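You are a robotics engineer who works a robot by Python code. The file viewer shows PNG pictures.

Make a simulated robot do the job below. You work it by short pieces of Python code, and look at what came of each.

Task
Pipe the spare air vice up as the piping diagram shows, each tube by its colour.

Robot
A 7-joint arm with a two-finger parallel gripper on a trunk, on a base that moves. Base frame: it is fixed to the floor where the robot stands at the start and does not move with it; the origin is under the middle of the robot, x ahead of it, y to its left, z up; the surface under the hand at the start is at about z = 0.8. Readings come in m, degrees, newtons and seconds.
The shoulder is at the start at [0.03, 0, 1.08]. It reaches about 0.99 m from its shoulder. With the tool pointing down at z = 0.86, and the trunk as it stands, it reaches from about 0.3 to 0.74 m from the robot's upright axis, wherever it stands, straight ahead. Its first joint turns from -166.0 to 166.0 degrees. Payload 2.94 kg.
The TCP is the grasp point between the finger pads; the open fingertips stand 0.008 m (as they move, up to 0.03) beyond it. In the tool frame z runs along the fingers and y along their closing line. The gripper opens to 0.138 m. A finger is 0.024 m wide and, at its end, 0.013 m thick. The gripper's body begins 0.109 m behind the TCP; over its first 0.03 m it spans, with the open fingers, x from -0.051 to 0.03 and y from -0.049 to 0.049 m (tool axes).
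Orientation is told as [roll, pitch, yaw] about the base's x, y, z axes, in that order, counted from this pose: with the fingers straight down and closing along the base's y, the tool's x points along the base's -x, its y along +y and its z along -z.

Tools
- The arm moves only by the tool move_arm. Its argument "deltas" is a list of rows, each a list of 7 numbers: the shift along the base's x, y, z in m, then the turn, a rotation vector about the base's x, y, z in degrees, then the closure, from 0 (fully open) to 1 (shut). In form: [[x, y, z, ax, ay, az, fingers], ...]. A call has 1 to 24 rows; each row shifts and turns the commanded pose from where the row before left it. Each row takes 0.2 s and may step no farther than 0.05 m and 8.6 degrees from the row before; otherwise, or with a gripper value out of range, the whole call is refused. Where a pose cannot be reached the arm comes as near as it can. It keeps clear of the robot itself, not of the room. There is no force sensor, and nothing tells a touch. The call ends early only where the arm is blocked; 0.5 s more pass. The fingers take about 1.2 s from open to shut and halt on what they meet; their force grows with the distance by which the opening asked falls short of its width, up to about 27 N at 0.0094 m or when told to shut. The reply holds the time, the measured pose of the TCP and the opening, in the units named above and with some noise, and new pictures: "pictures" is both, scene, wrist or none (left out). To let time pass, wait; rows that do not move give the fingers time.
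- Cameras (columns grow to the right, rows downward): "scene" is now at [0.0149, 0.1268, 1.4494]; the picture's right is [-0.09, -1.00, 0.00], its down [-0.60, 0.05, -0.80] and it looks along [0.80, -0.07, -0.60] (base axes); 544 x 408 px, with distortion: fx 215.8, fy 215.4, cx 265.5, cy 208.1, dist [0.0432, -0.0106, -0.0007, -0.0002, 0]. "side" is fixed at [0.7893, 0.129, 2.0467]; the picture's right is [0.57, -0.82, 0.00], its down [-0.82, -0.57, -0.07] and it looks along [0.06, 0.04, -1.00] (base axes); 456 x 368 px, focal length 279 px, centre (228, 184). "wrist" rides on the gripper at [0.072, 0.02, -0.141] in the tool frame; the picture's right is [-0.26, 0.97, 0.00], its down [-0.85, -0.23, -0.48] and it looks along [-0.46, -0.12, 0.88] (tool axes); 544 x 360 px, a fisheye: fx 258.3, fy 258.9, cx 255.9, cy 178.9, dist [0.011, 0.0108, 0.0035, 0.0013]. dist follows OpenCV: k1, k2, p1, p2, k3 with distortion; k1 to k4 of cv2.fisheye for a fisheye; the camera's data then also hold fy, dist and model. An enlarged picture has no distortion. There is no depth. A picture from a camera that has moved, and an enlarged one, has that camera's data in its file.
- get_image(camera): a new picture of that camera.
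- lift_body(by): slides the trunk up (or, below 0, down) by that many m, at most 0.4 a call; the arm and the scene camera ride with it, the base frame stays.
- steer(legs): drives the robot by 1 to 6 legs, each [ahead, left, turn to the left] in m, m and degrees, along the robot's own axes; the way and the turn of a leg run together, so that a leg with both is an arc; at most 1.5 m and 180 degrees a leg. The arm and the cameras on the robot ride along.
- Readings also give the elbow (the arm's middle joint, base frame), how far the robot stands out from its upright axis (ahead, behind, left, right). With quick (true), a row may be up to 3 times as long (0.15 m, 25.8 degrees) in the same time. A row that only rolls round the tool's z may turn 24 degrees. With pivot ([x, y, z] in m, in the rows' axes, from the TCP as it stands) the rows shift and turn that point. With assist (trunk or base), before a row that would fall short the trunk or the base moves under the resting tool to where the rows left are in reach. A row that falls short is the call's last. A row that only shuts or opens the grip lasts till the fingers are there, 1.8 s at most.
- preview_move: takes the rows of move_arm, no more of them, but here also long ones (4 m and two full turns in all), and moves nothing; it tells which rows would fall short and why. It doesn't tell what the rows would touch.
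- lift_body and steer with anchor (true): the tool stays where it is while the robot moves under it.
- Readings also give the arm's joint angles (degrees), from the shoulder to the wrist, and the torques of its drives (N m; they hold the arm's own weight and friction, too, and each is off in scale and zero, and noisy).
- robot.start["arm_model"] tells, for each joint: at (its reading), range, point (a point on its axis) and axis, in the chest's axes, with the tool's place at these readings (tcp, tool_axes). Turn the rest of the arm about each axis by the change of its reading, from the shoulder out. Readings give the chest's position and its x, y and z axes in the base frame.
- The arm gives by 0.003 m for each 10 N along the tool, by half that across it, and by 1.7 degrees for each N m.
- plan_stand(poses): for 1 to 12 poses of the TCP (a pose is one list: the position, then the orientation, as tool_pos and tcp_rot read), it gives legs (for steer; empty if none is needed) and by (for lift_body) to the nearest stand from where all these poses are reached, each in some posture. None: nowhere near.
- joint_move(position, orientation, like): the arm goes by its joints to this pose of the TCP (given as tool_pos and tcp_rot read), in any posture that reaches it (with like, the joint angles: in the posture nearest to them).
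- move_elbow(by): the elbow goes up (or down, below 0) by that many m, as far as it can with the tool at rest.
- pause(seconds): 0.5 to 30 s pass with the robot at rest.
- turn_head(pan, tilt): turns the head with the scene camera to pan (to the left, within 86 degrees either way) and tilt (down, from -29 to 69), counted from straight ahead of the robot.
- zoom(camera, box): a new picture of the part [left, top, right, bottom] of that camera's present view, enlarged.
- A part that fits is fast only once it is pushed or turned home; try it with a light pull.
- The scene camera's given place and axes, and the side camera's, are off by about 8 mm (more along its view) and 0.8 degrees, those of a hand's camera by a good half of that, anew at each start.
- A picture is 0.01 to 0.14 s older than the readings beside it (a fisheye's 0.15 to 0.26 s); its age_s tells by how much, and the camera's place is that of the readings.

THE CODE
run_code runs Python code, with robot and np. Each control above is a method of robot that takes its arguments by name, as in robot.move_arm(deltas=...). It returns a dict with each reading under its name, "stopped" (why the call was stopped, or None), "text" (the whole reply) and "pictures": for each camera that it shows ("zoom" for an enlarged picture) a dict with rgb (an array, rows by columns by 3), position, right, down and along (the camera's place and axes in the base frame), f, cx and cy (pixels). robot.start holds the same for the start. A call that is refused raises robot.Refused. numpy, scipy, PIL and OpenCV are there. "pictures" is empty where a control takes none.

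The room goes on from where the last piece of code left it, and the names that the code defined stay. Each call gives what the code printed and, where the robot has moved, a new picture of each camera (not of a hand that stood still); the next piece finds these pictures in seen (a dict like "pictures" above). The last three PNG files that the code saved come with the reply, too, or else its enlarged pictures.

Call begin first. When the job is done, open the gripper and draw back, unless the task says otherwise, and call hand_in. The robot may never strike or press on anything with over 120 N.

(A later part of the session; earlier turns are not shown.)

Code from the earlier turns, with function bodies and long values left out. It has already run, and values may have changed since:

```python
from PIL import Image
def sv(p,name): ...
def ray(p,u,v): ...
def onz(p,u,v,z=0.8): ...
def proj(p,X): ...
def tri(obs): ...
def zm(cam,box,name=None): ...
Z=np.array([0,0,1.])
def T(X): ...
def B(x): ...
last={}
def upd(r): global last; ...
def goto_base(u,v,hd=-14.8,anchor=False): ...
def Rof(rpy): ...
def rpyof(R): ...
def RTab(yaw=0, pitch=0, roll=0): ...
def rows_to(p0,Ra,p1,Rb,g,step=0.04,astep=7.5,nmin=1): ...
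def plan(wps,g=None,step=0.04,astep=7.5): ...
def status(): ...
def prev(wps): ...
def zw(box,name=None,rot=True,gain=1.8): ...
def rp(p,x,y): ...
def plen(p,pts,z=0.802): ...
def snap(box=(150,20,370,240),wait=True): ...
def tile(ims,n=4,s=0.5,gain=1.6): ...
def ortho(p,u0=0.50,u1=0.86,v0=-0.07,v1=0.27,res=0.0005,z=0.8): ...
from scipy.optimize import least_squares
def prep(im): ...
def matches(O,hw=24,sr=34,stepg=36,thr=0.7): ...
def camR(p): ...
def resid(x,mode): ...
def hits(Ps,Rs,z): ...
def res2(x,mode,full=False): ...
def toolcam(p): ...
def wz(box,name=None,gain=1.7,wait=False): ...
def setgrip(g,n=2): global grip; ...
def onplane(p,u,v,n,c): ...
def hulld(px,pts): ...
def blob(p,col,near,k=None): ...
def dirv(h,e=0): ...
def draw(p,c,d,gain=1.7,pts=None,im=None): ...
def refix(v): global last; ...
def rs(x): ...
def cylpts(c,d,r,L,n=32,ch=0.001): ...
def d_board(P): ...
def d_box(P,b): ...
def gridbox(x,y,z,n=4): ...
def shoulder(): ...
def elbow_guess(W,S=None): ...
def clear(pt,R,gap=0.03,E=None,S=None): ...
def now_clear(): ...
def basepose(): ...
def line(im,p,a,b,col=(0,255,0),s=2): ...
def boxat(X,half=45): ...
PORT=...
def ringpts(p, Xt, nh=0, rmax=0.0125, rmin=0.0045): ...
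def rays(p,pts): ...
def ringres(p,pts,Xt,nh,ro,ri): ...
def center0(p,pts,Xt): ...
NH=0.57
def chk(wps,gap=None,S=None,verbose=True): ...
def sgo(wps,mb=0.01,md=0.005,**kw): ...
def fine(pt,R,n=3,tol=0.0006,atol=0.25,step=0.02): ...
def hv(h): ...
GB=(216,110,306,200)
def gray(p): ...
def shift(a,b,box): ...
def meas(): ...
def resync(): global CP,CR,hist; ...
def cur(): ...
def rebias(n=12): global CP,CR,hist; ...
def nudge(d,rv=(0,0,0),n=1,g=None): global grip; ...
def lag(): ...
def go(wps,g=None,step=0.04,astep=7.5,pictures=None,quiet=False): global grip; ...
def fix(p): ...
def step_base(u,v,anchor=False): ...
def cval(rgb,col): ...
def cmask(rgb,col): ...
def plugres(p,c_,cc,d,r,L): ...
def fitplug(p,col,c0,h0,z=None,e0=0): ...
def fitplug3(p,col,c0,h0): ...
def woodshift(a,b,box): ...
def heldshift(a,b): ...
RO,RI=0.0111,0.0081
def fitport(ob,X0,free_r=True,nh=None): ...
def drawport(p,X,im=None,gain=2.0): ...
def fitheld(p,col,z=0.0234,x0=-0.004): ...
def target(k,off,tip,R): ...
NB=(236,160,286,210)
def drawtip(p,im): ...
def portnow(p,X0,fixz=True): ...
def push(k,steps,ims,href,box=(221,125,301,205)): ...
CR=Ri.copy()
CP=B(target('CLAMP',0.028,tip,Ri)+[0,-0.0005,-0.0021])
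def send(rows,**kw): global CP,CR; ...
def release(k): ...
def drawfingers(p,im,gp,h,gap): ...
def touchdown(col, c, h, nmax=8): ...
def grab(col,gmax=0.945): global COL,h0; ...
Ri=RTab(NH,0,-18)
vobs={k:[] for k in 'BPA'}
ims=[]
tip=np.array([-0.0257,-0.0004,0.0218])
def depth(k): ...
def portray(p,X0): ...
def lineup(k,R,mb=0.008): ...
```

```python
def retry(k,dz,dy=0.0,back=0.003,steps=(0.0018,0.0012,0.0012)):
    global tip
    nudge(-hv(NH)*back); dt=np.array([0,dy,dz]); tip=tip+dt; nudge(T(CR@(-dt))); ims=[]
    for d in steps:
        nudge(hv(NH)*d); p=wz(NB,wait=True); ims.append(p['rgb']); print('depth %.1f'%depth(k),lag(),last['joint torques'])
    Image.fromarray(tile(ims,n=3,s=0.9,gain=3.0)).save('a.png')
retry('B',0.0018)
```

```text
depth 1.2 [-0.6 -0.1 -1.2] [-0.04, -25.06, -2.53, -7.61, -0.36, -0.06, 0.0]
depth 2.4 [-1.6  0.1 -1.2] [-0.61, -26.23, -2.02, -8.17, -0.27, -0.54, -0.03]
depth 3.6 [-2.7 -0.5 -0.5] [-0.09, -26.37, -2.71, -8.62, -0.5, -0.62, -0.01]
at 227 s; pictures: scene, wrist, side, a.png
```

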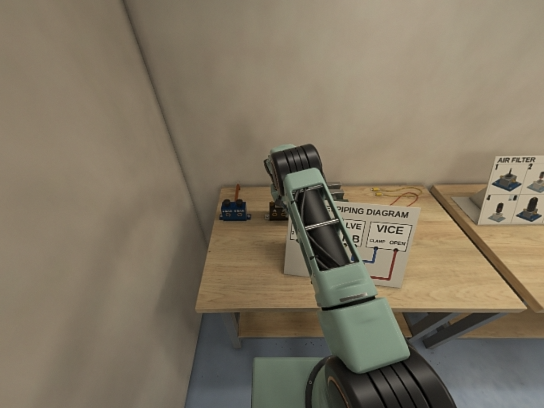

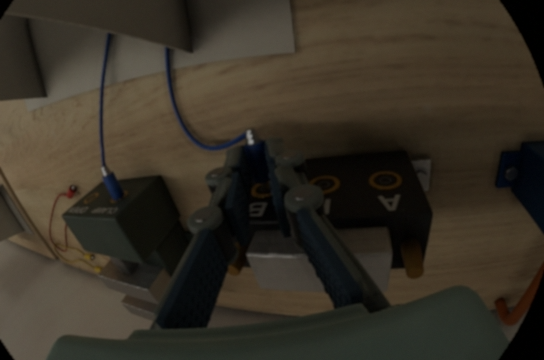

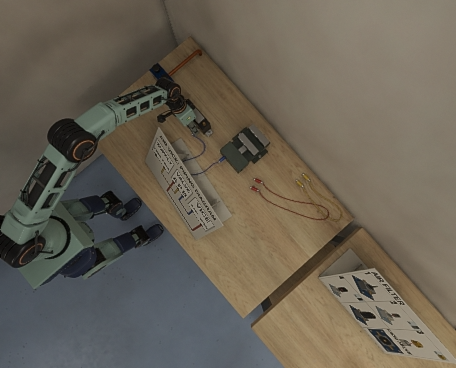

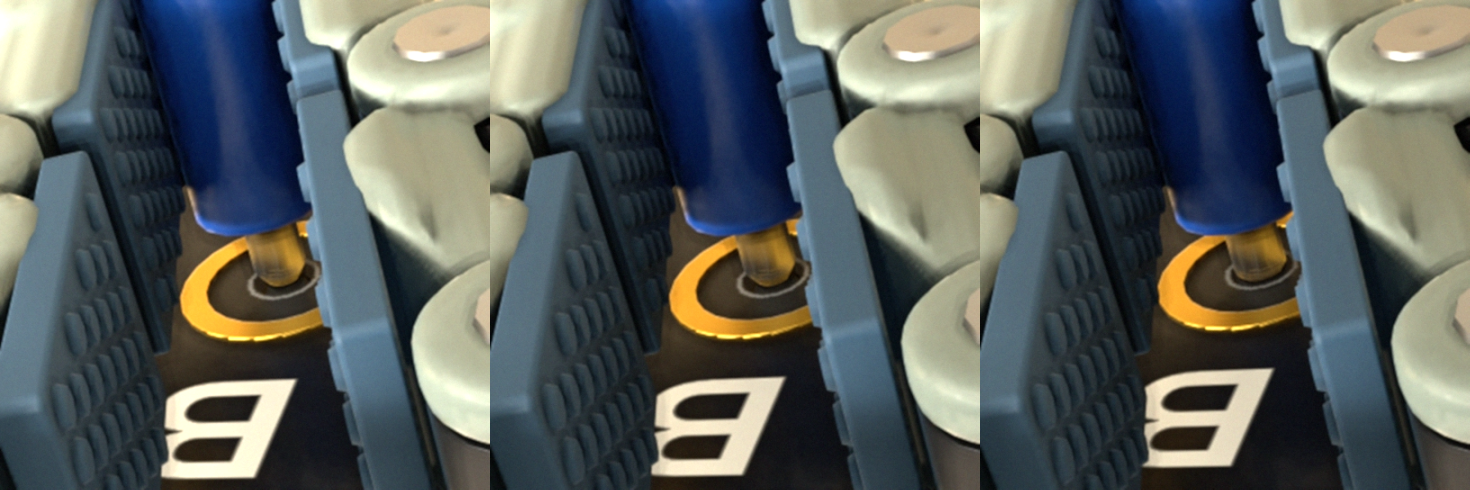

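```python
def axial():
    return -(last['joint torques'][5])/0.295
def seat(k,fmax=21,n=12,step=0.0017):
    href=wz(GB); ims=[]; f0=axial(); clicked=False
    for i in range(n):
        nudge(hv(NH)*step); p=wz(NB,wait=True); ims.append(p['rgb']); f=axial(); sl=heldshift(href,wz(GB))[0]
        print('depth %.1f F %.1f'%(depth(k),f),'slip',sl,'lag',lag(),last['finger_gap'],last['joint torques'])
        if f0>9 and f<f0-0.5: clicked=True; break
        if f>fmax or sl[1]<-14: break
        f0=f
    Image.fromarray(tile(ims[-6:],n=3,s=0.8,gain=3.0)).save('a.png'); return clicked
print(seat('B'))
```

```text
depth 5.3 F 4.5 slip (0, 0) lag [-3.1 -0.  -0.9] 0.0139 [-0.02, -25.96, -2.48, -8.88, -0.5, -1.34, -0.03]
depth 7.0 F 6.8 slip (0, 0) lag [-4.3  0.1 -0.9] 0.0139 [-0.58, -26.5, -2.12, -9.48, -0.44, -2.01, -0.04]
depth 8.7 F 8.6 slip (0, 0) lag [-4.5  0.3 -0.5] 0.0139 [-0.53, -26.71, -2.23, -10.11, -0.51, -2.55, -0.05]
depth 10.4 F 10.9 slip (0, 0) lag [-5.7  0.3 -0.4] 0.0139 [-0.68, -27.51, -2.31, -11.11, -0.63, -3.22, -0.06]
depth 12.1 F 13.1 slip (0, 0) lag [-8.2 -0.7 -0.1] 0.0139 [-0.38, -28.12, -2.6, -11.97, -0.75, -3.85, -0.05]
depth 13.8 F 15.6 slip (0, 0) lag [-6.6 -1.5 -0.9] 0.0139 [-0.38, -28.48, -2.85, -12.71, -0.86, -4.6, -0.07]
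depth 15.5 F 16.2 slip (-1, -1) lag [-7.9 -1.5 -1.1] 0.0139 [-0.5, -29.07, -2.63, -13.04, -0.84, -4.78, -0.05]
depth 17.2 F 13.1 slip (-1, -2) lag [-6.6 -0.2 -1.5] 0.0139 [-0.49, -28.11, -2.35, -11.87, -0.66, -3.86, -0.06]
True
at 234 s; pictures: scene, wrist, side, a.png
```

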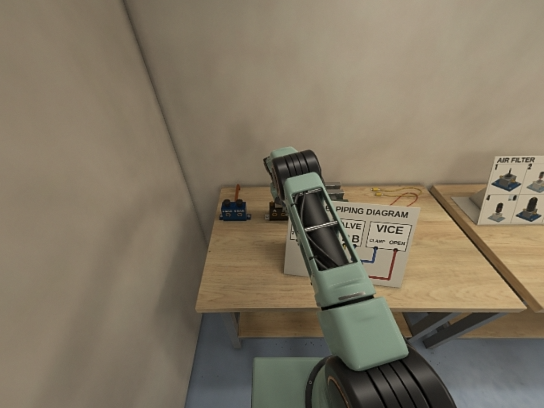

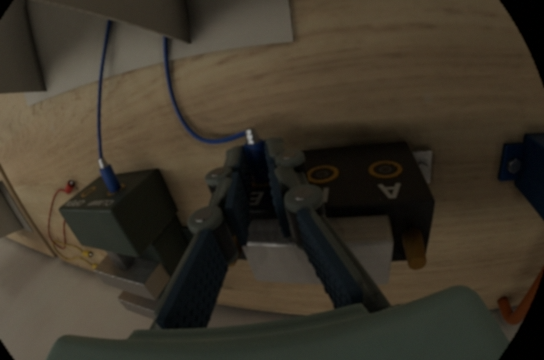

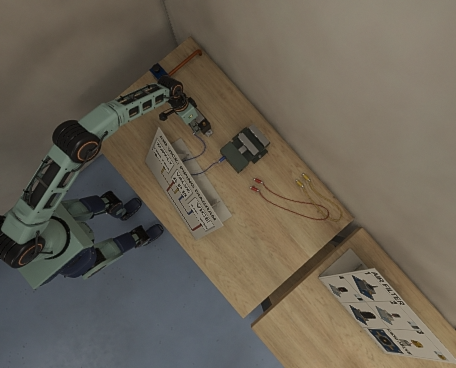

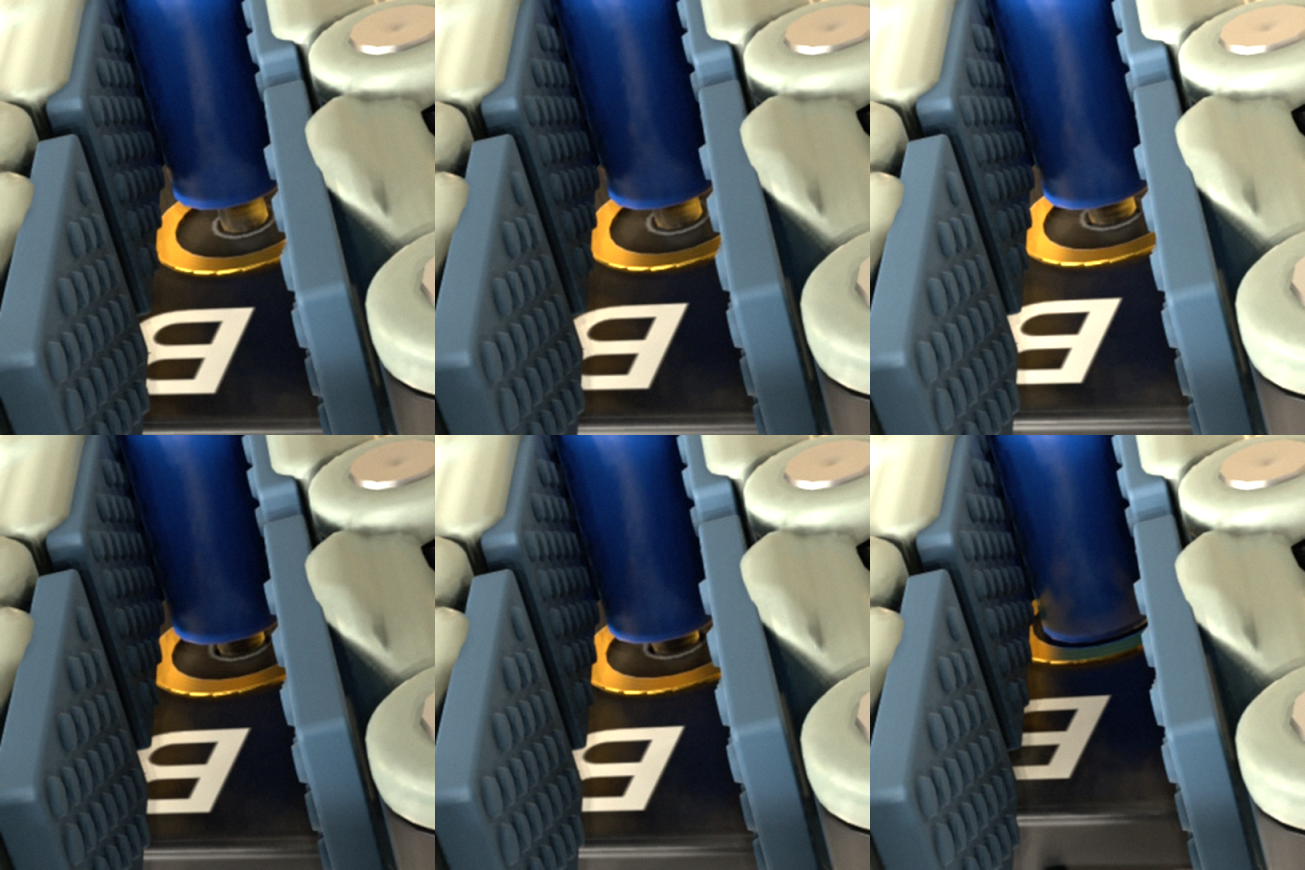

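```python
def pulltest(k):
    nudge(hv(NH)*0.001); print('push F %.1f'%axial())
    a=wz(NB,wait=True); nudge(-hv(NH)*0.005,n=2)
    for i in range(8):
        nudge(-hv(NH)*0.0015); f=axial(); print('depth %.1f F %.1f'%(depth(k),f),lag())
        if f<-5: break
    b=wz(NB,wait=True); ok=f<-5
    if ok: nudge(hv(NH)*0.0025)
    print('holds' if ok else 'DOES NOT HOLD',axial()); return ok,a,b
ok,a,b=pulltest('B')
if ok:
    setgrip(0.83,2); up=-T(CR[:,2]); p=T(CP)
    sgo([(p+[-0.004,0,0],None),(p+[-0.004,0,0]+up*0.035,None)],md=-1,step=0.015)
    w=wz(boxat(PORT['B']-[0.02,0,0],45),wait=True)
    Image.fromarray(tile([a['rgb'],b['rgb'],w['rgb']],n=3,s=0.8,gain=2.8)).save('a.png')
    sgo([([0.815,0.69,0.93],None),([0.81,0.70,1.12],None)],md=0.003)
```

```text
push F 14.4
depth 11.7 F 3.1 [-1.3 -0.2 -1.7]
depth 10.2 F 0.6 [ 0.1 -0.3 -1.7]
depth 8.7 F -3.3 [ 1.4 -1.1 -1.5]
depth 7.2 F -5.4 [ 2.8 -1.1 -1.6]
holds -1.3898305084745763
tcp uvz [0.8256 0.6738 0.9027] heading 0.6 toolz [ 0.0031 -0.309  -0.9511] gap 0.0231 q [-15.4, 66.6, -9.6, 58.9, -10.4, 58.4, 16.4] elbow [0.5159 0.724  1.3336] t 240.4
  read-cmd mm [-0.7 -0.2 -0.2]
tcp uvz [0.81 0.7  1.12] heading 0.6 toolz [ 0.0031 -0.309  -0.9511] gap 0.0231 q [-17.9, 48.5, -9.8, 56.2, -10.5, 78.9, 12.9] elbow [0.4649 0.7206 1.4324] t 242.5
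  read-cmd mm [-0.4  0.2  0.8]
at 242 s; pictures: scene, wrist, side, a.png
```

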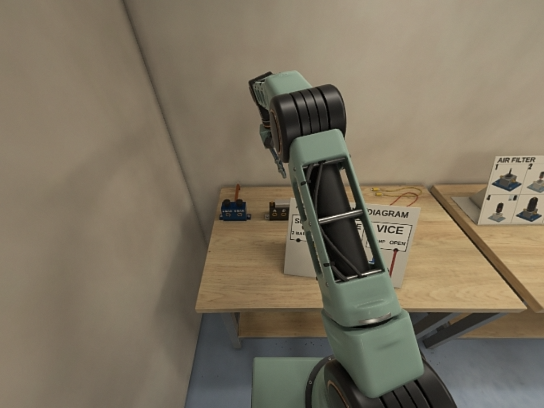

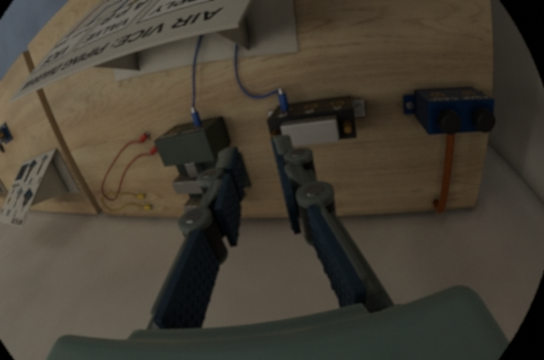

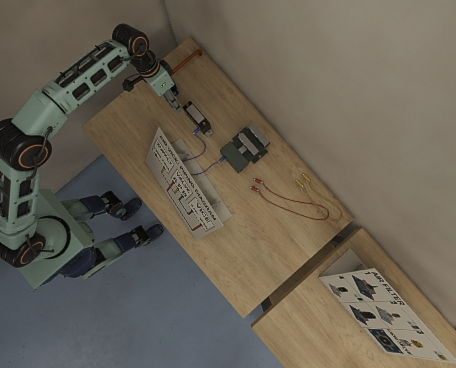

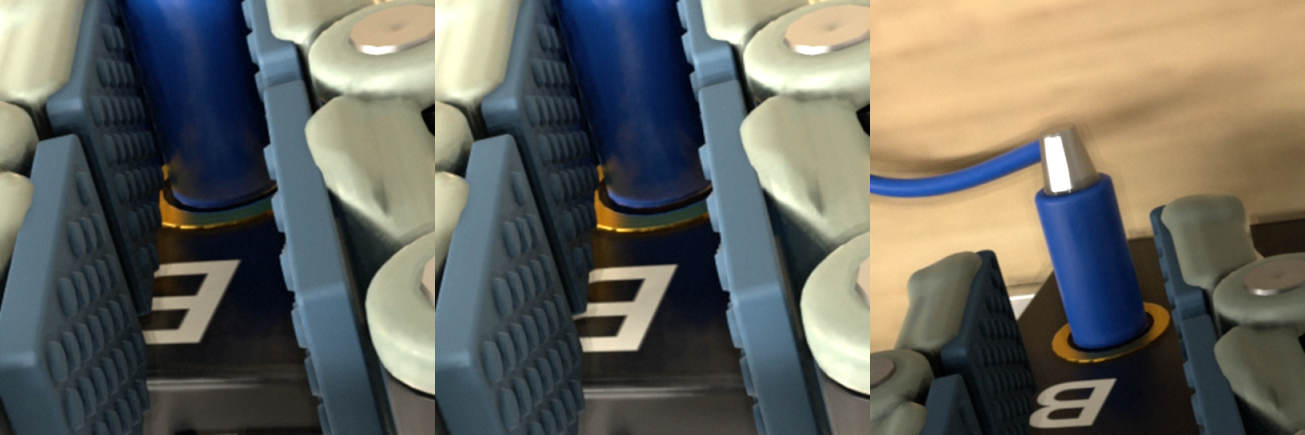

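```python
sgo([([0.78,0.68,1.17],RTab(0,0)),([0.60,0.62,1.17],RTab(0,0))])
r=step_base(0.155,0.06)
r=upd(robot.lift_body(by=-0.15)); resync(); status(); print(r['text'])
r=upd(robot.turn_head(pan=-5,tilt=45))
```

```text
tcp uvz [0.6  0.62 1.17] heading 0.0 toolz [ 0.  0. -1.] gap 0.0231 q [-2.5, 8.3, -5.4, 108.9, 1.0, 62.4, -3.6] elbow [0.269  0.6395 1.571 ] t 244.6
  read-cmd mm [ 0.4 -0.1 -0.8]
base (array([0.1535, 0.0532, 1.2199]), np.float64(-14.950608034326052)) [0.496, 0.283, 0.283, 0.283]
tcp uvz [0.5985 0.0351 1.1699] heading 0.1 toolz [ 0.0052 -0.0017 -1.    ] gap 0.0231 q [-2.5, 8.6, -5.4, 108.5, 0.9, 62.7, -3.5] elbow [0.2728 0.0565 1.5685] t 250.1
tcp uvz [0.5993 0.0353 1.0214] heading 0.1 toolz [ 0.0052 -0.0017 -1.    ] gap 0.0231 q [-2.7, 8.5, -5.5, 108.5, 0.9, 62.8, -3.4] elbow [0.2702 0.0559 1.4215] t 252.5
time_s: 252.5
tool_pos: [0.5884, -0.119, 1.0214]
tcp_rot: [-0.1, -0.3, -14.7]
finger_gap: 0.0231
joint angles: [-2.7, 8.5, -5.5, 108.5, 0.9, 62.8, -3.4]
joint torques: [0.62, -12.34, -0.98, -7.22, 0.06, -0.08, 0.0]
elbow: [0.2755, -0.015, 1.4215]
trunk travel left (down, up): [-0.29, 0.164]
robot x, y, heading: [0.1608, 0.0148, -15.1]
stands out: [0.496, 0.283, 0.283, 0.283]
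chest position: [0.163, 0.0129, 1.0702]
chest axes: [[0.9662, -0.258, -0.0001], [0.258, 0.9662, 0.0], [0.0001, 0.0, 1.0]]
head pan, tilt: [0.1, 45.0]
at 254 s; pictures: scene, wrist, side
```

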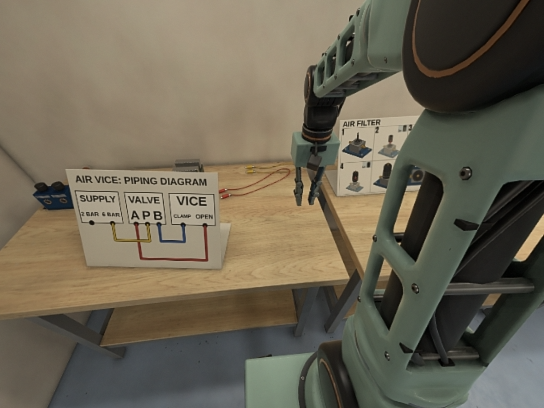

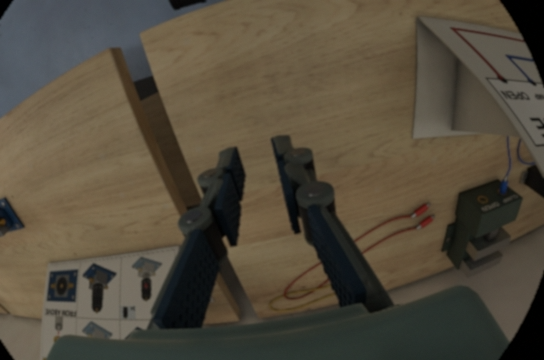

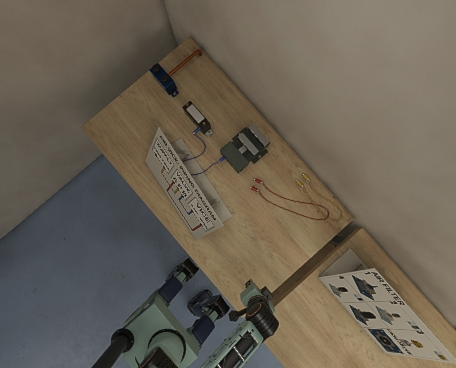

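```python
sd=seen['side']; sc=seen['scene']
print('other board foot',T(onz(sd,350,249,.8)),T(onz(sd,318,279,.8)),'top',T(tri([(sd,374,268),(sc,341,120)])[0]))
Ry=RTab(-3,42)
def tcp_for_tip(X,R,L=0.03): return np.array(X)-T(R[:,2])*L
path=[([0.80,0.0,0.95],RTab(-3,30)),(tcp_for_tip([1.02,-0.035,0.87],Ry),Ry)]
chk(path); prev(path+[(tcp_for_tip([1.06,-0.045,0.807],Ry),Ry)])
```

```text
other board foot [ 1.0126 -0.1707  0.8   ] [ 0.819  -0.1752  0.8   ] top [ 0.9698 -0.1751  1.0682]
[0.8  0.   0.95] board 0.197 body; dev 0.359 fing; wrist dist 0.496
[ 1.    -0.034  0.892] board 0.220 body; dev 0.346 body; wrist dist 0.639
every row is in reach
at 254 s; pictures: scene, wrist, side
```

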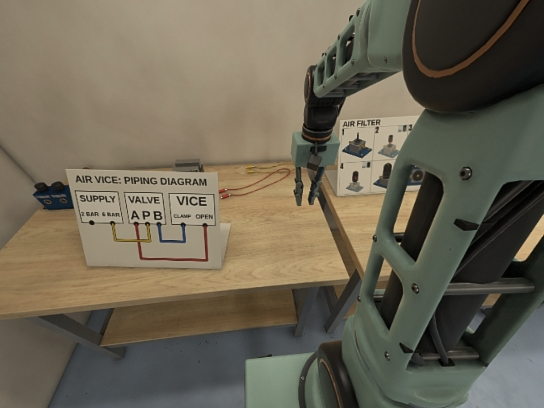

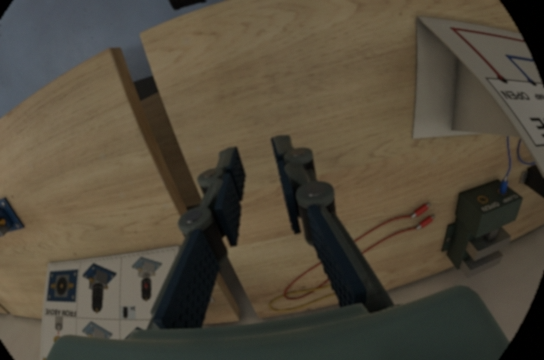

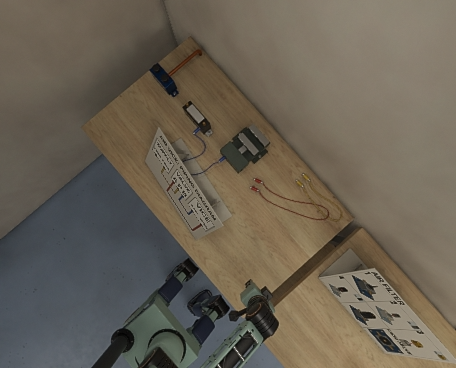

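```python
setgrip(0.8)
sgo(path+[(tcp_for_tip([1.045,-0.04,0.84],Ry),Ry)],step=0.03); rebias()
w=wz((196,70,336,210),'a.png',wait=True)
a=zm('side',[290,180,370,250],'b.png')
```

```text
tcp uvz [ 1.025  -0.0389  0.8623] heading -3.0 toolz [ 0.6682 -0.035  -0.7431] gap 0.0269 q [6.8, 64.1, -0.5, 53.5, 8.6, 20.9, -10.9] elbow [0.5193 0.0114 1.1956] t 258.4
  read-cmd mm [-1.4  1.  -0.2]
rebias mm [-0.7  0.5 -0.1] deg [ 0.01  0.15 -0.05] n 2
at 259 s; pictures: scene, wrist, side, a.png, b.png
```

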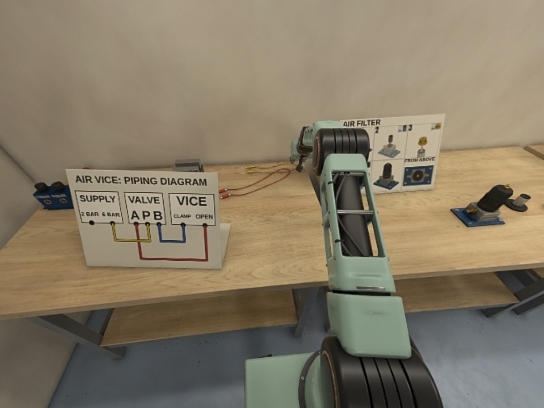

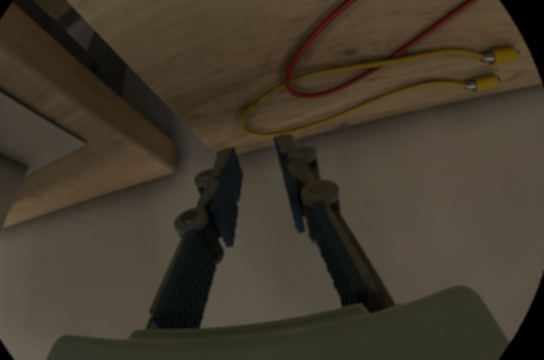

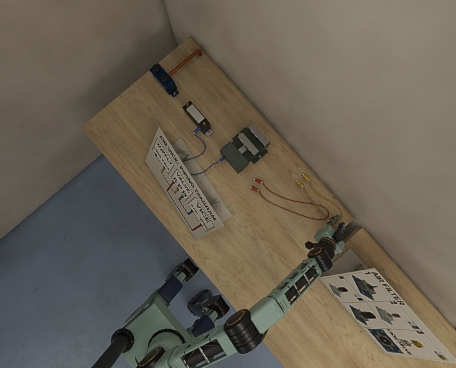

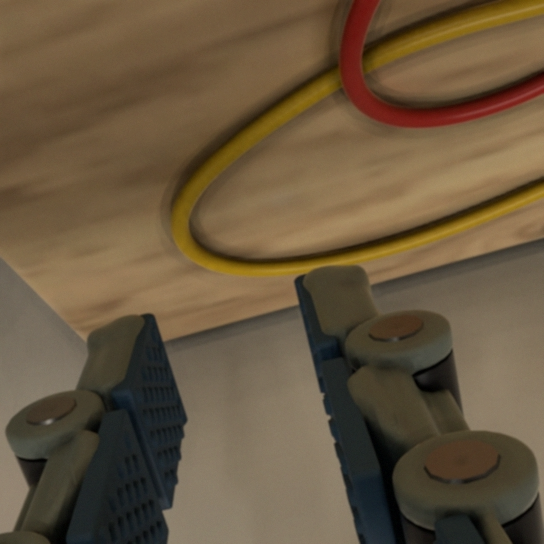

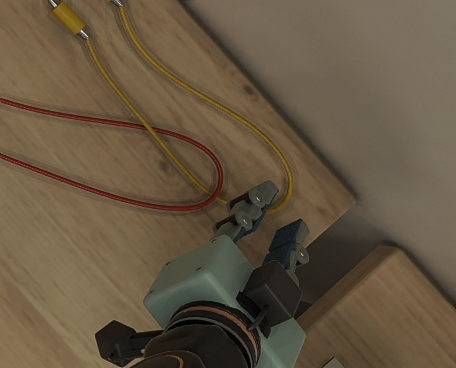

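```python
P=np.array([T(onz(w,*a,0.8025)) for a in [(300,100),(240,143),(200,180),(180,218),(195,250),(240,268),(290,266),(400,242)]]); print(P)
i=np.argmin(P[:,1]); 
q=np.polyfit(P[1:6,0],P[1:6,1],2); ub=-q[1]/2/q[0]; vb_=np.polyval(q,ub); print(ub,vb_)
def tcp_for_corner(X,R): return np.array(X)-T(R@np.array([0.012,0,0.03]))
setgrip(0.86)
sgo([(tcp_for_corner([ub-0.002,P[i,1]+0.001,0.815],Ry),Ry)],step=0.015)
ims=[wz(GB,wait=True)['rgb']]; print(last['joint torques'])
for z_ in (0.806,0.803,0.8015,0.8005):
    sgo([(tcp_for_corner([ub-0.002,P[i,1]+0.001,z_],Ry),Ry)],quiet=True); ims.append(wz(GB,wait=True)['rgb']); print(z_,lag(),last['joint torques'])
Image.fromarray(tile(ims,n=3,s=0.8,gain=2.2)).save('a.png')
a=zm('side',[315,200,355,235],'b.png')
```

```text
[[ 1.0264 -0.0161  0.8025]
 [ 1.0336 -0.0298  0.8025]
 [ 1.0415 -0.0405  0.8025]
 [ 1.0529 -0.0484  0.8025]
 [ 1.0673 -0.049   0.8025]
 [ 1.0811 -0.0411  0.8025]
 [ 1.0868 -0.0292  0.8025]
 [ 1.09   -0.0011  0.8025]]
1.0617882108075587 -0.050321774548667264
tcp uvz [ 1.0486 -0.0475  0.8453] heading -3.0 toolz [ 0.6682 -0.035  -0.7431] gap 0.0192 q [7.2, 72.2, -1.0, 39.9, 8.4, 26.4, -10.4] elbow [0.533  0.0105 1.1467] t 260.7
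  read-cmd mm [-0.2 -0.3  0.4]
[0.69, -26.82, -0.73, -8.55, 0.12, -1.3, 0.0]
0.806 [ 0.2 -1.7 -1.5] [0.2, -26.87, -1.06, -8.77, 0.12, -1.21, 0.03]
0.803 [ 0.3 -1.   0.6] [0.47, -26.93, -0.84, -8.79, 0.09, -1.22, 0.01]
0.8015 [-0.8 -0.7 -0.6] [0.54, -26.74, -1.0, -8.65, 0.12, -1.25, 0.02]
0.8005 [-0.2 -0.3 -2.1] [0.53, -26.62, -0.74, -8.86, 0.1, -1.21, 0.0]
at 265 s; pictures: scene, wrist, side, a.png, b.png
```

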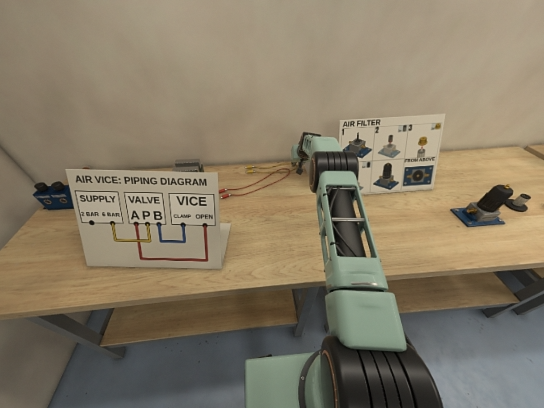

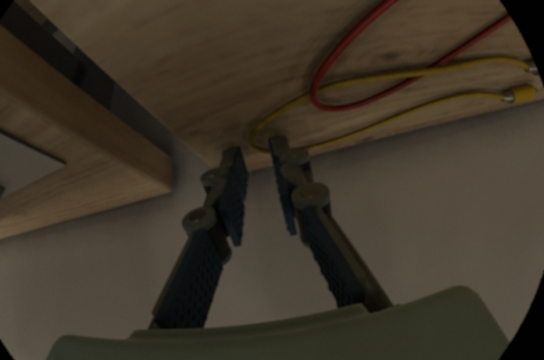

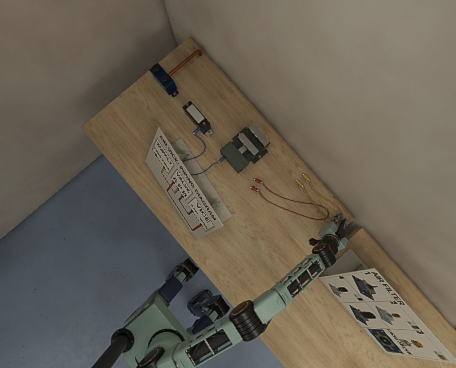

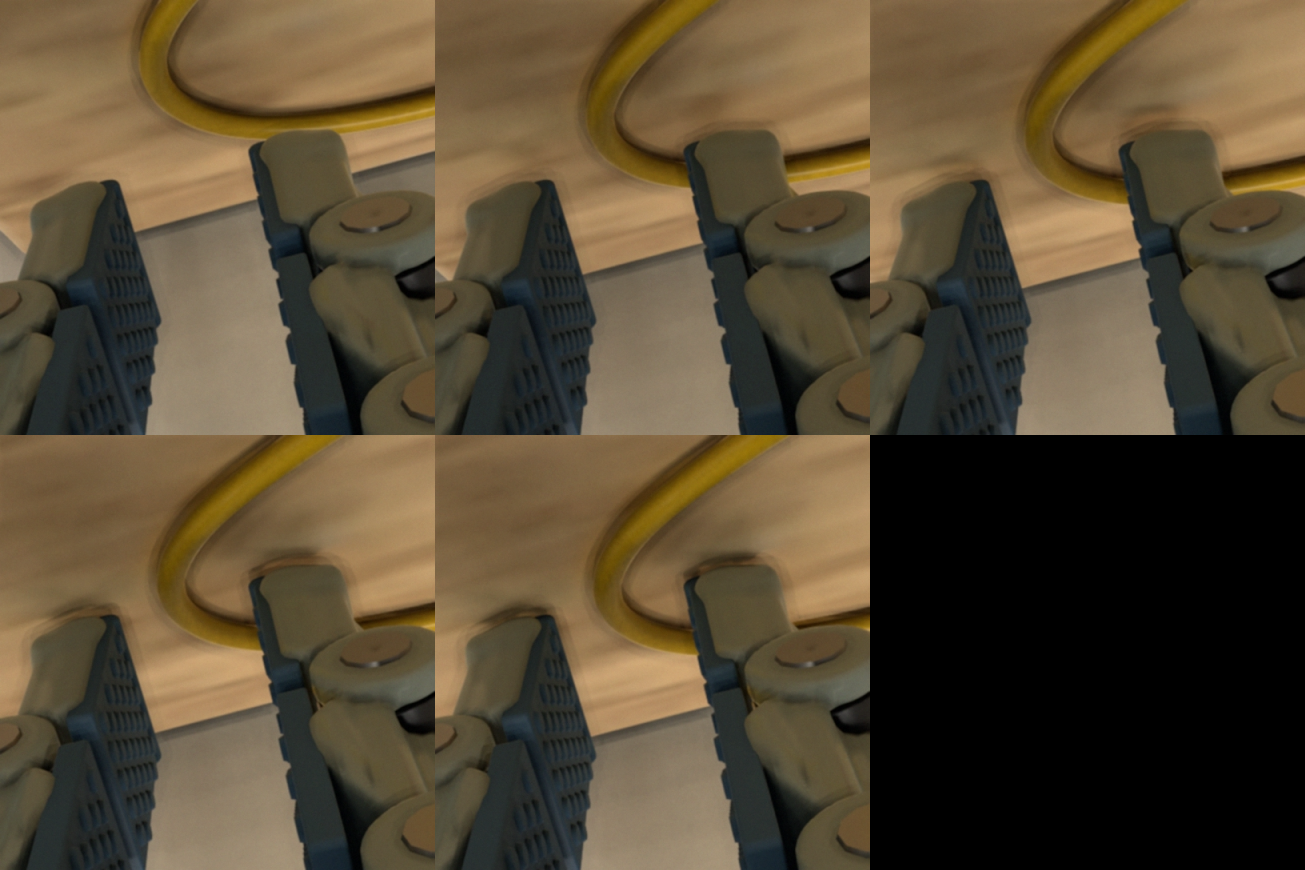

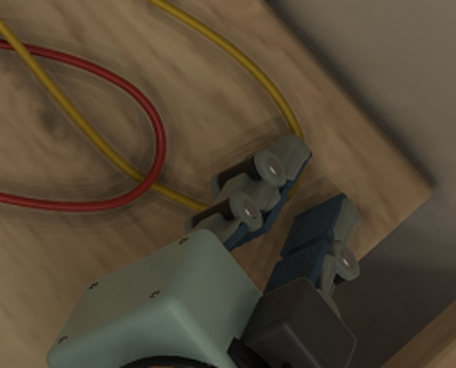

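```python
t0=last['joint torques'][1]
for i in range(6):
    nudge([0,0,-0.0007]); upd(robot.pause(seconds=0.5)); print(i,lag(),last['joint torques'])
    if last['joint torques'][1]>t0+0.6: break
ims=[wz(GB)['rgb']]
nudge([0,0,0.0003])
for g in (0.93,0.96,0.99):
    setgrip(g,2); ims.append(wz(GB,wait=True)['rgb']); print(g,last['finger_gap'],last['joint torques'])
nudge([-0.004,0,0.006],n=2); ims.append(wz(GB,wait=True)['rgb']); print(last['finger_gap'])
nudge([-0.015,0,0.006],n=2); ims.append(wz(GB,wait=True)['rgb']); print(last['finger_gap'])
Image.fromarray(tile(ims,n=3,s=0.8,gain=2.2)).save('a.png')
```

```text
0 [-0.2 -0.3 -1.4] [0.44, -26.41, -1.02, -8.76, 0.12, -1.21, 0.0]
1 [-0.3 -0.2 -0.8] [0.81, -24.44, -0.67, -7.45, 0.16, -0.76, -0.03]
0.93 0.0085 [0.85, -24.52, -1.14, -7.51, 0.01, -0.82, -0.02]
0.96 0.0033 [0.5, -25.77, -0.8, -8.31, 0.12, -1.1, 0.02]
0.99 0.0036 [0.3, -25.72, -0.76, -8.42, 0.13, -1.17, -0.01]
0.0036
0.0036
at 279 s; pictures: scene, wrist, side, a.png
```

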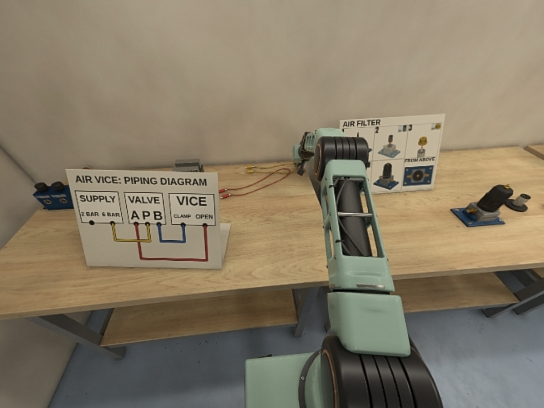

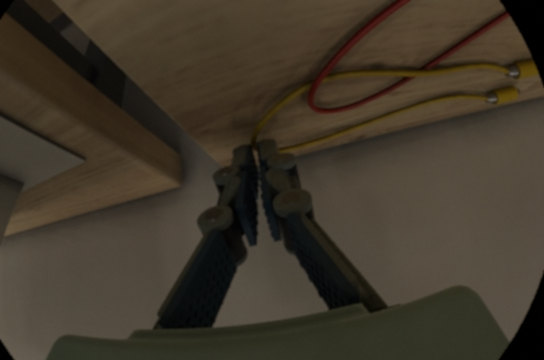

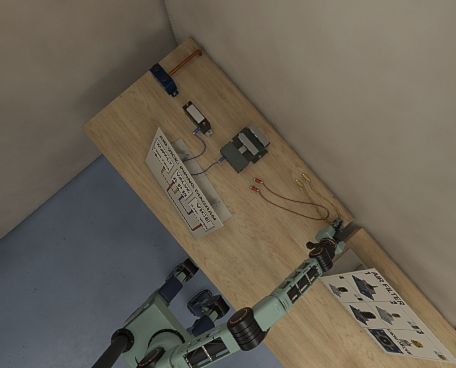

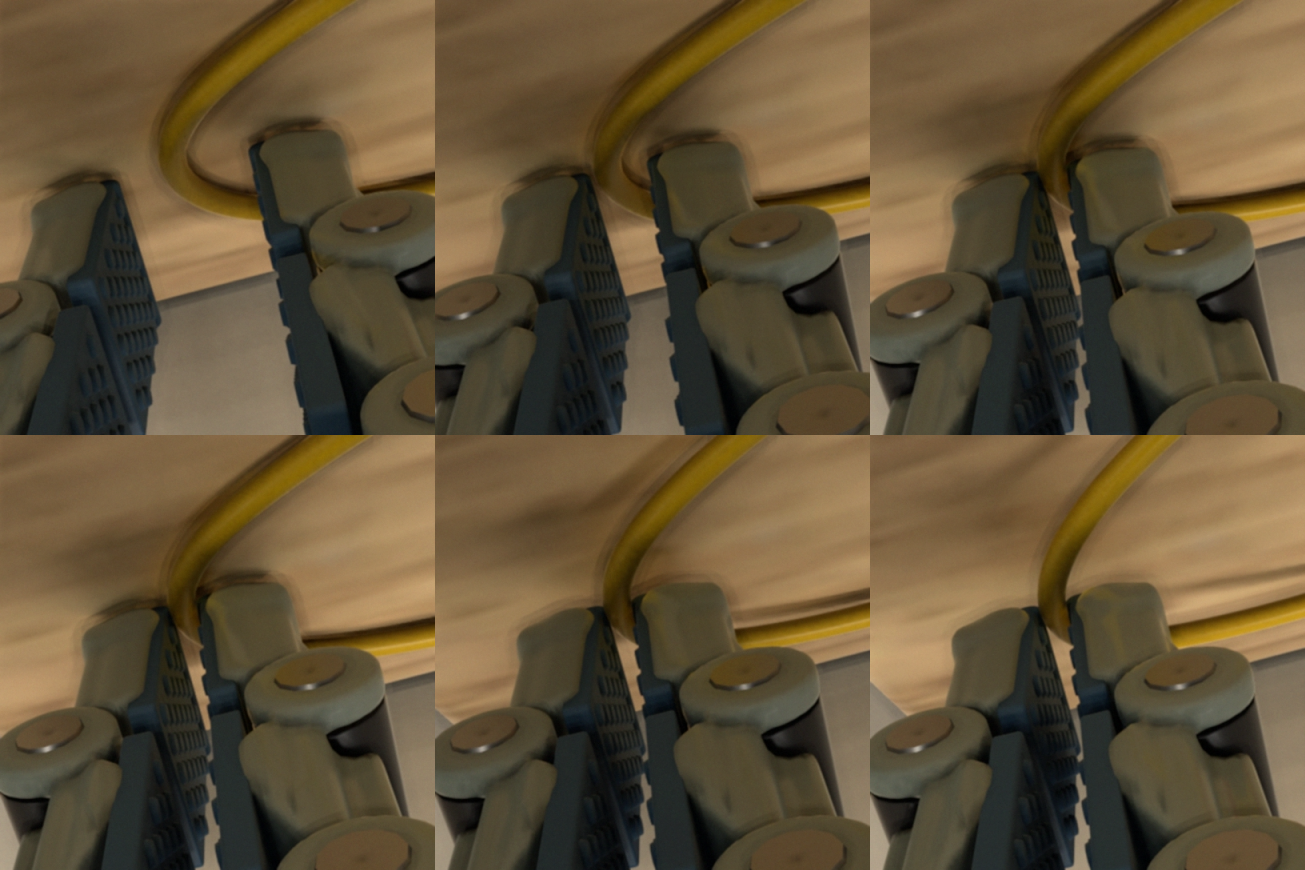

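```python
SB=[215,150,365,290]
ims=[]
for X in ([0.93,-0.04,0.825],[0.83,-0.03,0.825],[0.74,-0.02,0.825]):
    sgo([(tcp_for_corner(X,Ry),Ry)],step=0.012,quiet=True); print(last['finger_gap']); ims.append(zm('side',SB)['rgb'])
Image.fromarray(tile(ims,n=3,s=1,gain=1.2)).save('a.png')
```

```text
0.0036
0.0036
0.0036
at 286 s; pictures: scene, wrist, side, a.png
```

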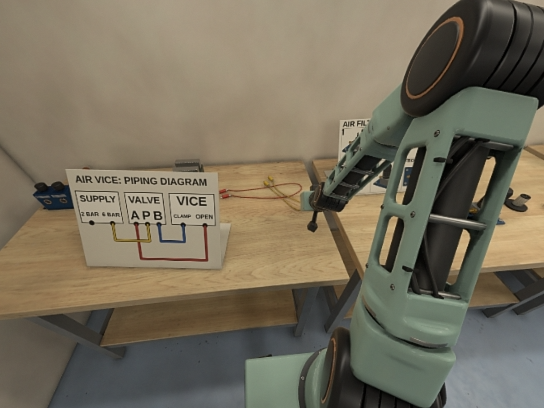

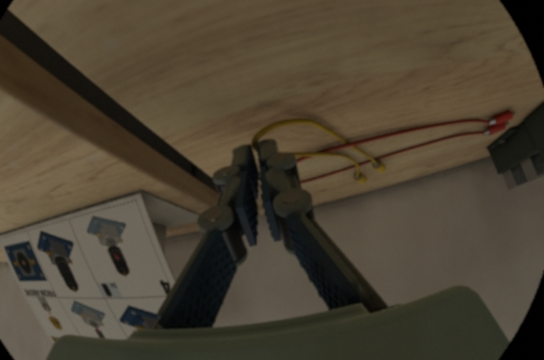

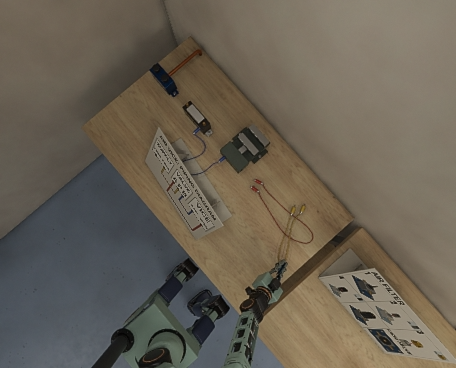

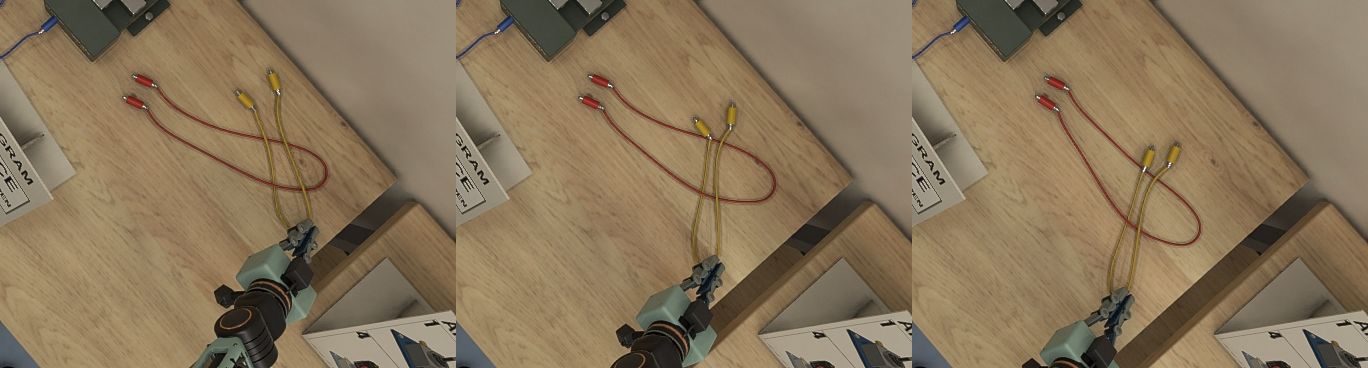

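```python
ims=[]
for X,pt in (([0.67,-0.01,0.85],32),([0.60,0.0,0.87],22),([0.53,0.01,0.87],12)):
    R_=RTab(-3,pt); sgo([(tcp_for_corner(X,R_),R_)],step=0.012,astep=3,quiet=True); print(last['finger_gap']); ims.append(zm('side',[205,165,345,305])['rgb'])
Image.fromarray(tile(ims,n=3,s=1,gain=1.2)).save('a.png')
```

```text
0.0036
0.0036
0.0036
at 291 s; pictures: scene, wrist, side, a.png
```

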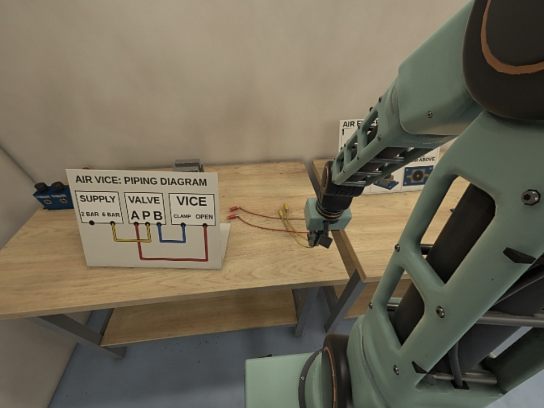

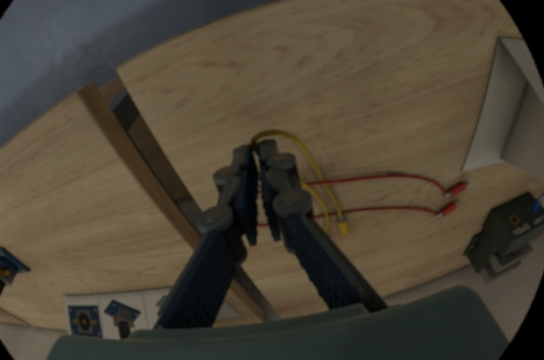

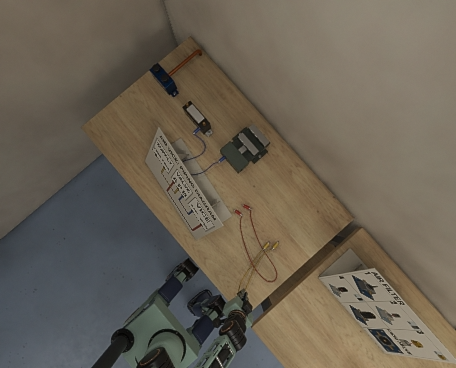

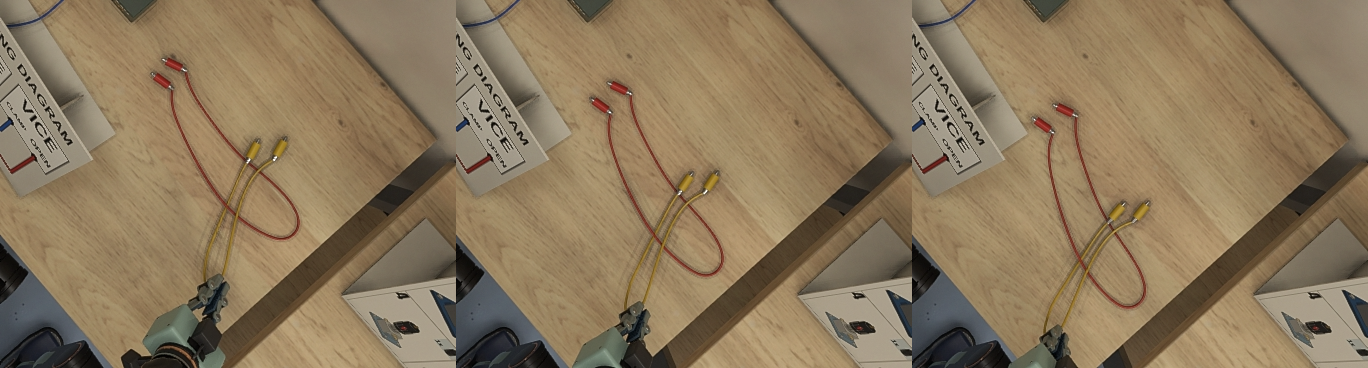

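```python
ims=[]
for X,pt in (([0.60,0.015,0.97],12),([0.68,0.02,1.04],12),([0.73,0.02,1.09],12)):
    R_=RTab(-3,pt); sgo([(tcp_for_corner(X,R_),R_)],step=0.015,astep=3,quiet=True); print(last['finger_gap']); upd(robot.pause(seconds=0.5)); ims.append(zm('scene',[215,110,345,250])['rgb'])
Image.fromarray(tile(ims,n=3,s=0.85,gain=1.2)).save('a.png')
```

```text
0.0036
0.0036
0.0036
at 299 s; pictures: scene, wrist, side, a.png
```

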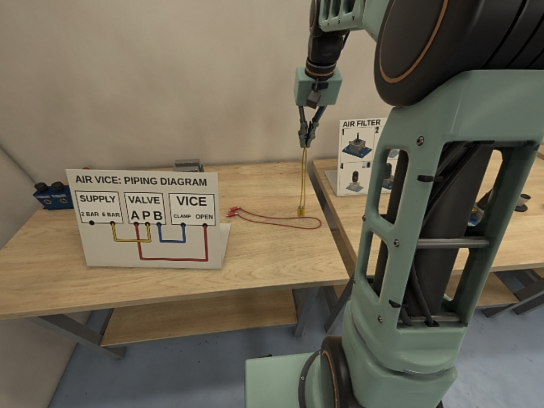

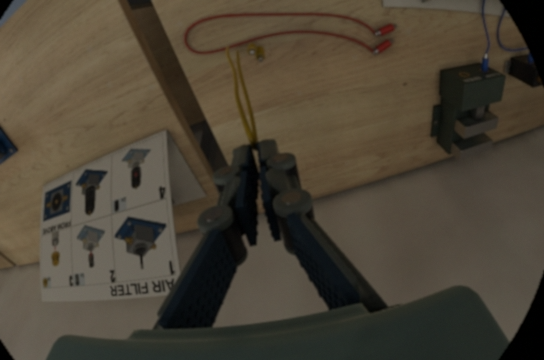

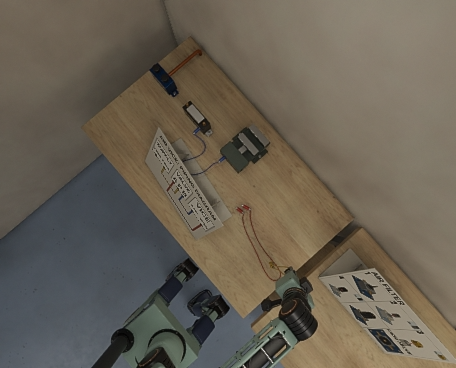

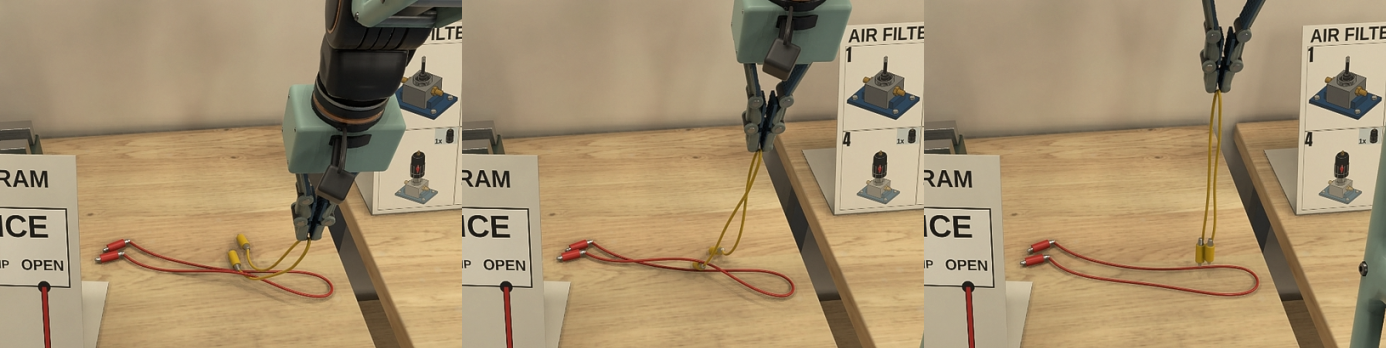

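```python
sd=seen['side']; print('left wall at floor',T(onz(sd,0,238,0)),T(onz(sd,100,157,0)),'bench left edge',T(onz(sd,83,125,.8)),T(onz(sd,191,37,.8)))
R_=RTab(-3,12)
r=upd(robot.lift_body(by=0.15)); resync()
sgo([(tcp_for_corner([0.79,0.10,1.22],R_),R_)],step=0.012)
r=step_base(0.155,0.36); print(last['finger_gap'])
r=step_base(0.155,0.68); print(last['finger_gap'])
```

```text
left wall at floor [-0.6831  1.2196  0.    ] [0.2388 1.2122 0.    ] bench left edge [0.4639 1.0315 0.8   ] [1.1068 1.0323 0.8   ]
tcp uvz [0.7955 0.0997 1.2518] heading -3.0 toolz [ 0.2076 -0.0109 -0.9781] gap 0.0036 q [-1.2, 29.3, 6.7, 66.3, -5.5, 72.8, 10.7] elbow [0.3844 0.0612 1.5181] t 305.9
  read-cmd mm [-1.1  0.1 -1.9]
base (array([0.1548, 0.3609, 1.2184]), np.float64(-15.099342103474314)) [0.667, 0.283, 0.283, 0.283]
tcp uvz [0.7967 0.404  1.2524] heading -3.4 toolz [ 0.2076 -0.0106 -0.9781] gap 0.0036 q [-1.1, 29.3, 6.7, 66.2, -5.5, 72.8, 10.7] elbow [0.3888 0.3676 1.5141] t 309.2
0.0036
base (array([0.155 , 0.6812, 1.2185]), np.float64(-15.18275655091385)) [0.667, 0.283, 0.283, 0.283]
tcp uvz [0.7977 0.7249 1.2508] heading -3.5 toolz [ 0.2076 -0.011  -0.9781] gap 0.0036 q [-1.1, 29.3, 6.7, 66.2, -5.5, 72.8, 10.6] elbow [0.3906 0.6851 1.514 ] t 312.9
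0.0036
at 313 s; pictures: scene, wrist, side
```

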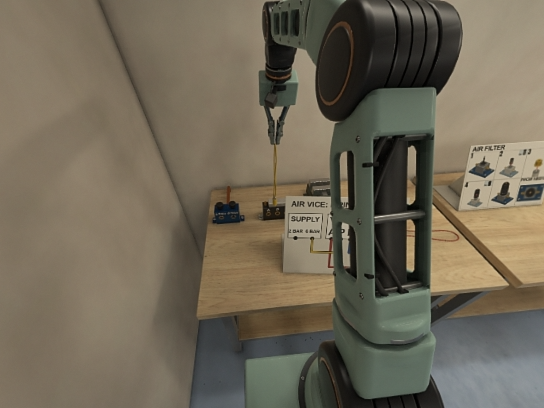

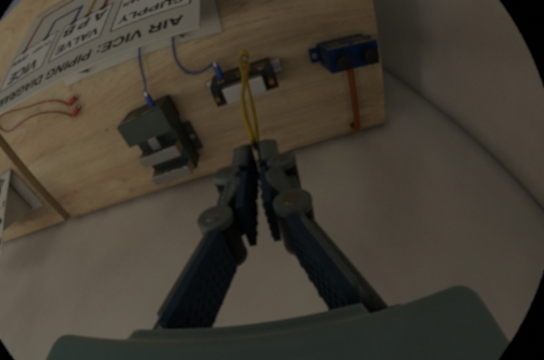

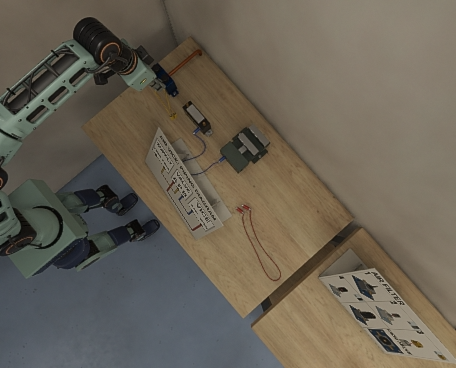

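```python
R_=RTab(-3,12)
sgo([(tcp_for_corner([0.76,0.885,1.20],R_),R_),(tcp_for_corner([0.76,0.885,1.095],R_),R_)],step=0.012); upd(robot.pause(seconds=2))
SB2=[165,130,275,290]; ims=[zm('scene',SB2)['rgb']]
for X in ([0.735,0.885,1.06],[0.66,0.885,0.985],[0.58,0.885,0.89]):
    sgo([(tcp_for_corner(X,R_),R_)],step=0.01,quiet=True); ims.append(zm('scene',SB2)['rgb'])
Image.fromarray(tile(ims,n=2,s=1,gain=1.2)).save('a.png')
a=zm('side',[85,55,205,165],'b.png')
```

```text
tcp uvz [0.7655 0.8847 1.1268] heading -3.0 toolz [ 0.2076 -0.0109 -0.9781] gap 0.0036 q [-17.4, 33.6, 6.9, 80.0, -10.8, 56.2, 30.5] elbow [0.4044 0.7511 1.4997] t 320.5
  read-cmd mm [-1.5 -0.3  0.2]
at 330 s; pictures: scene, wrist, side, a.png, b.png
```

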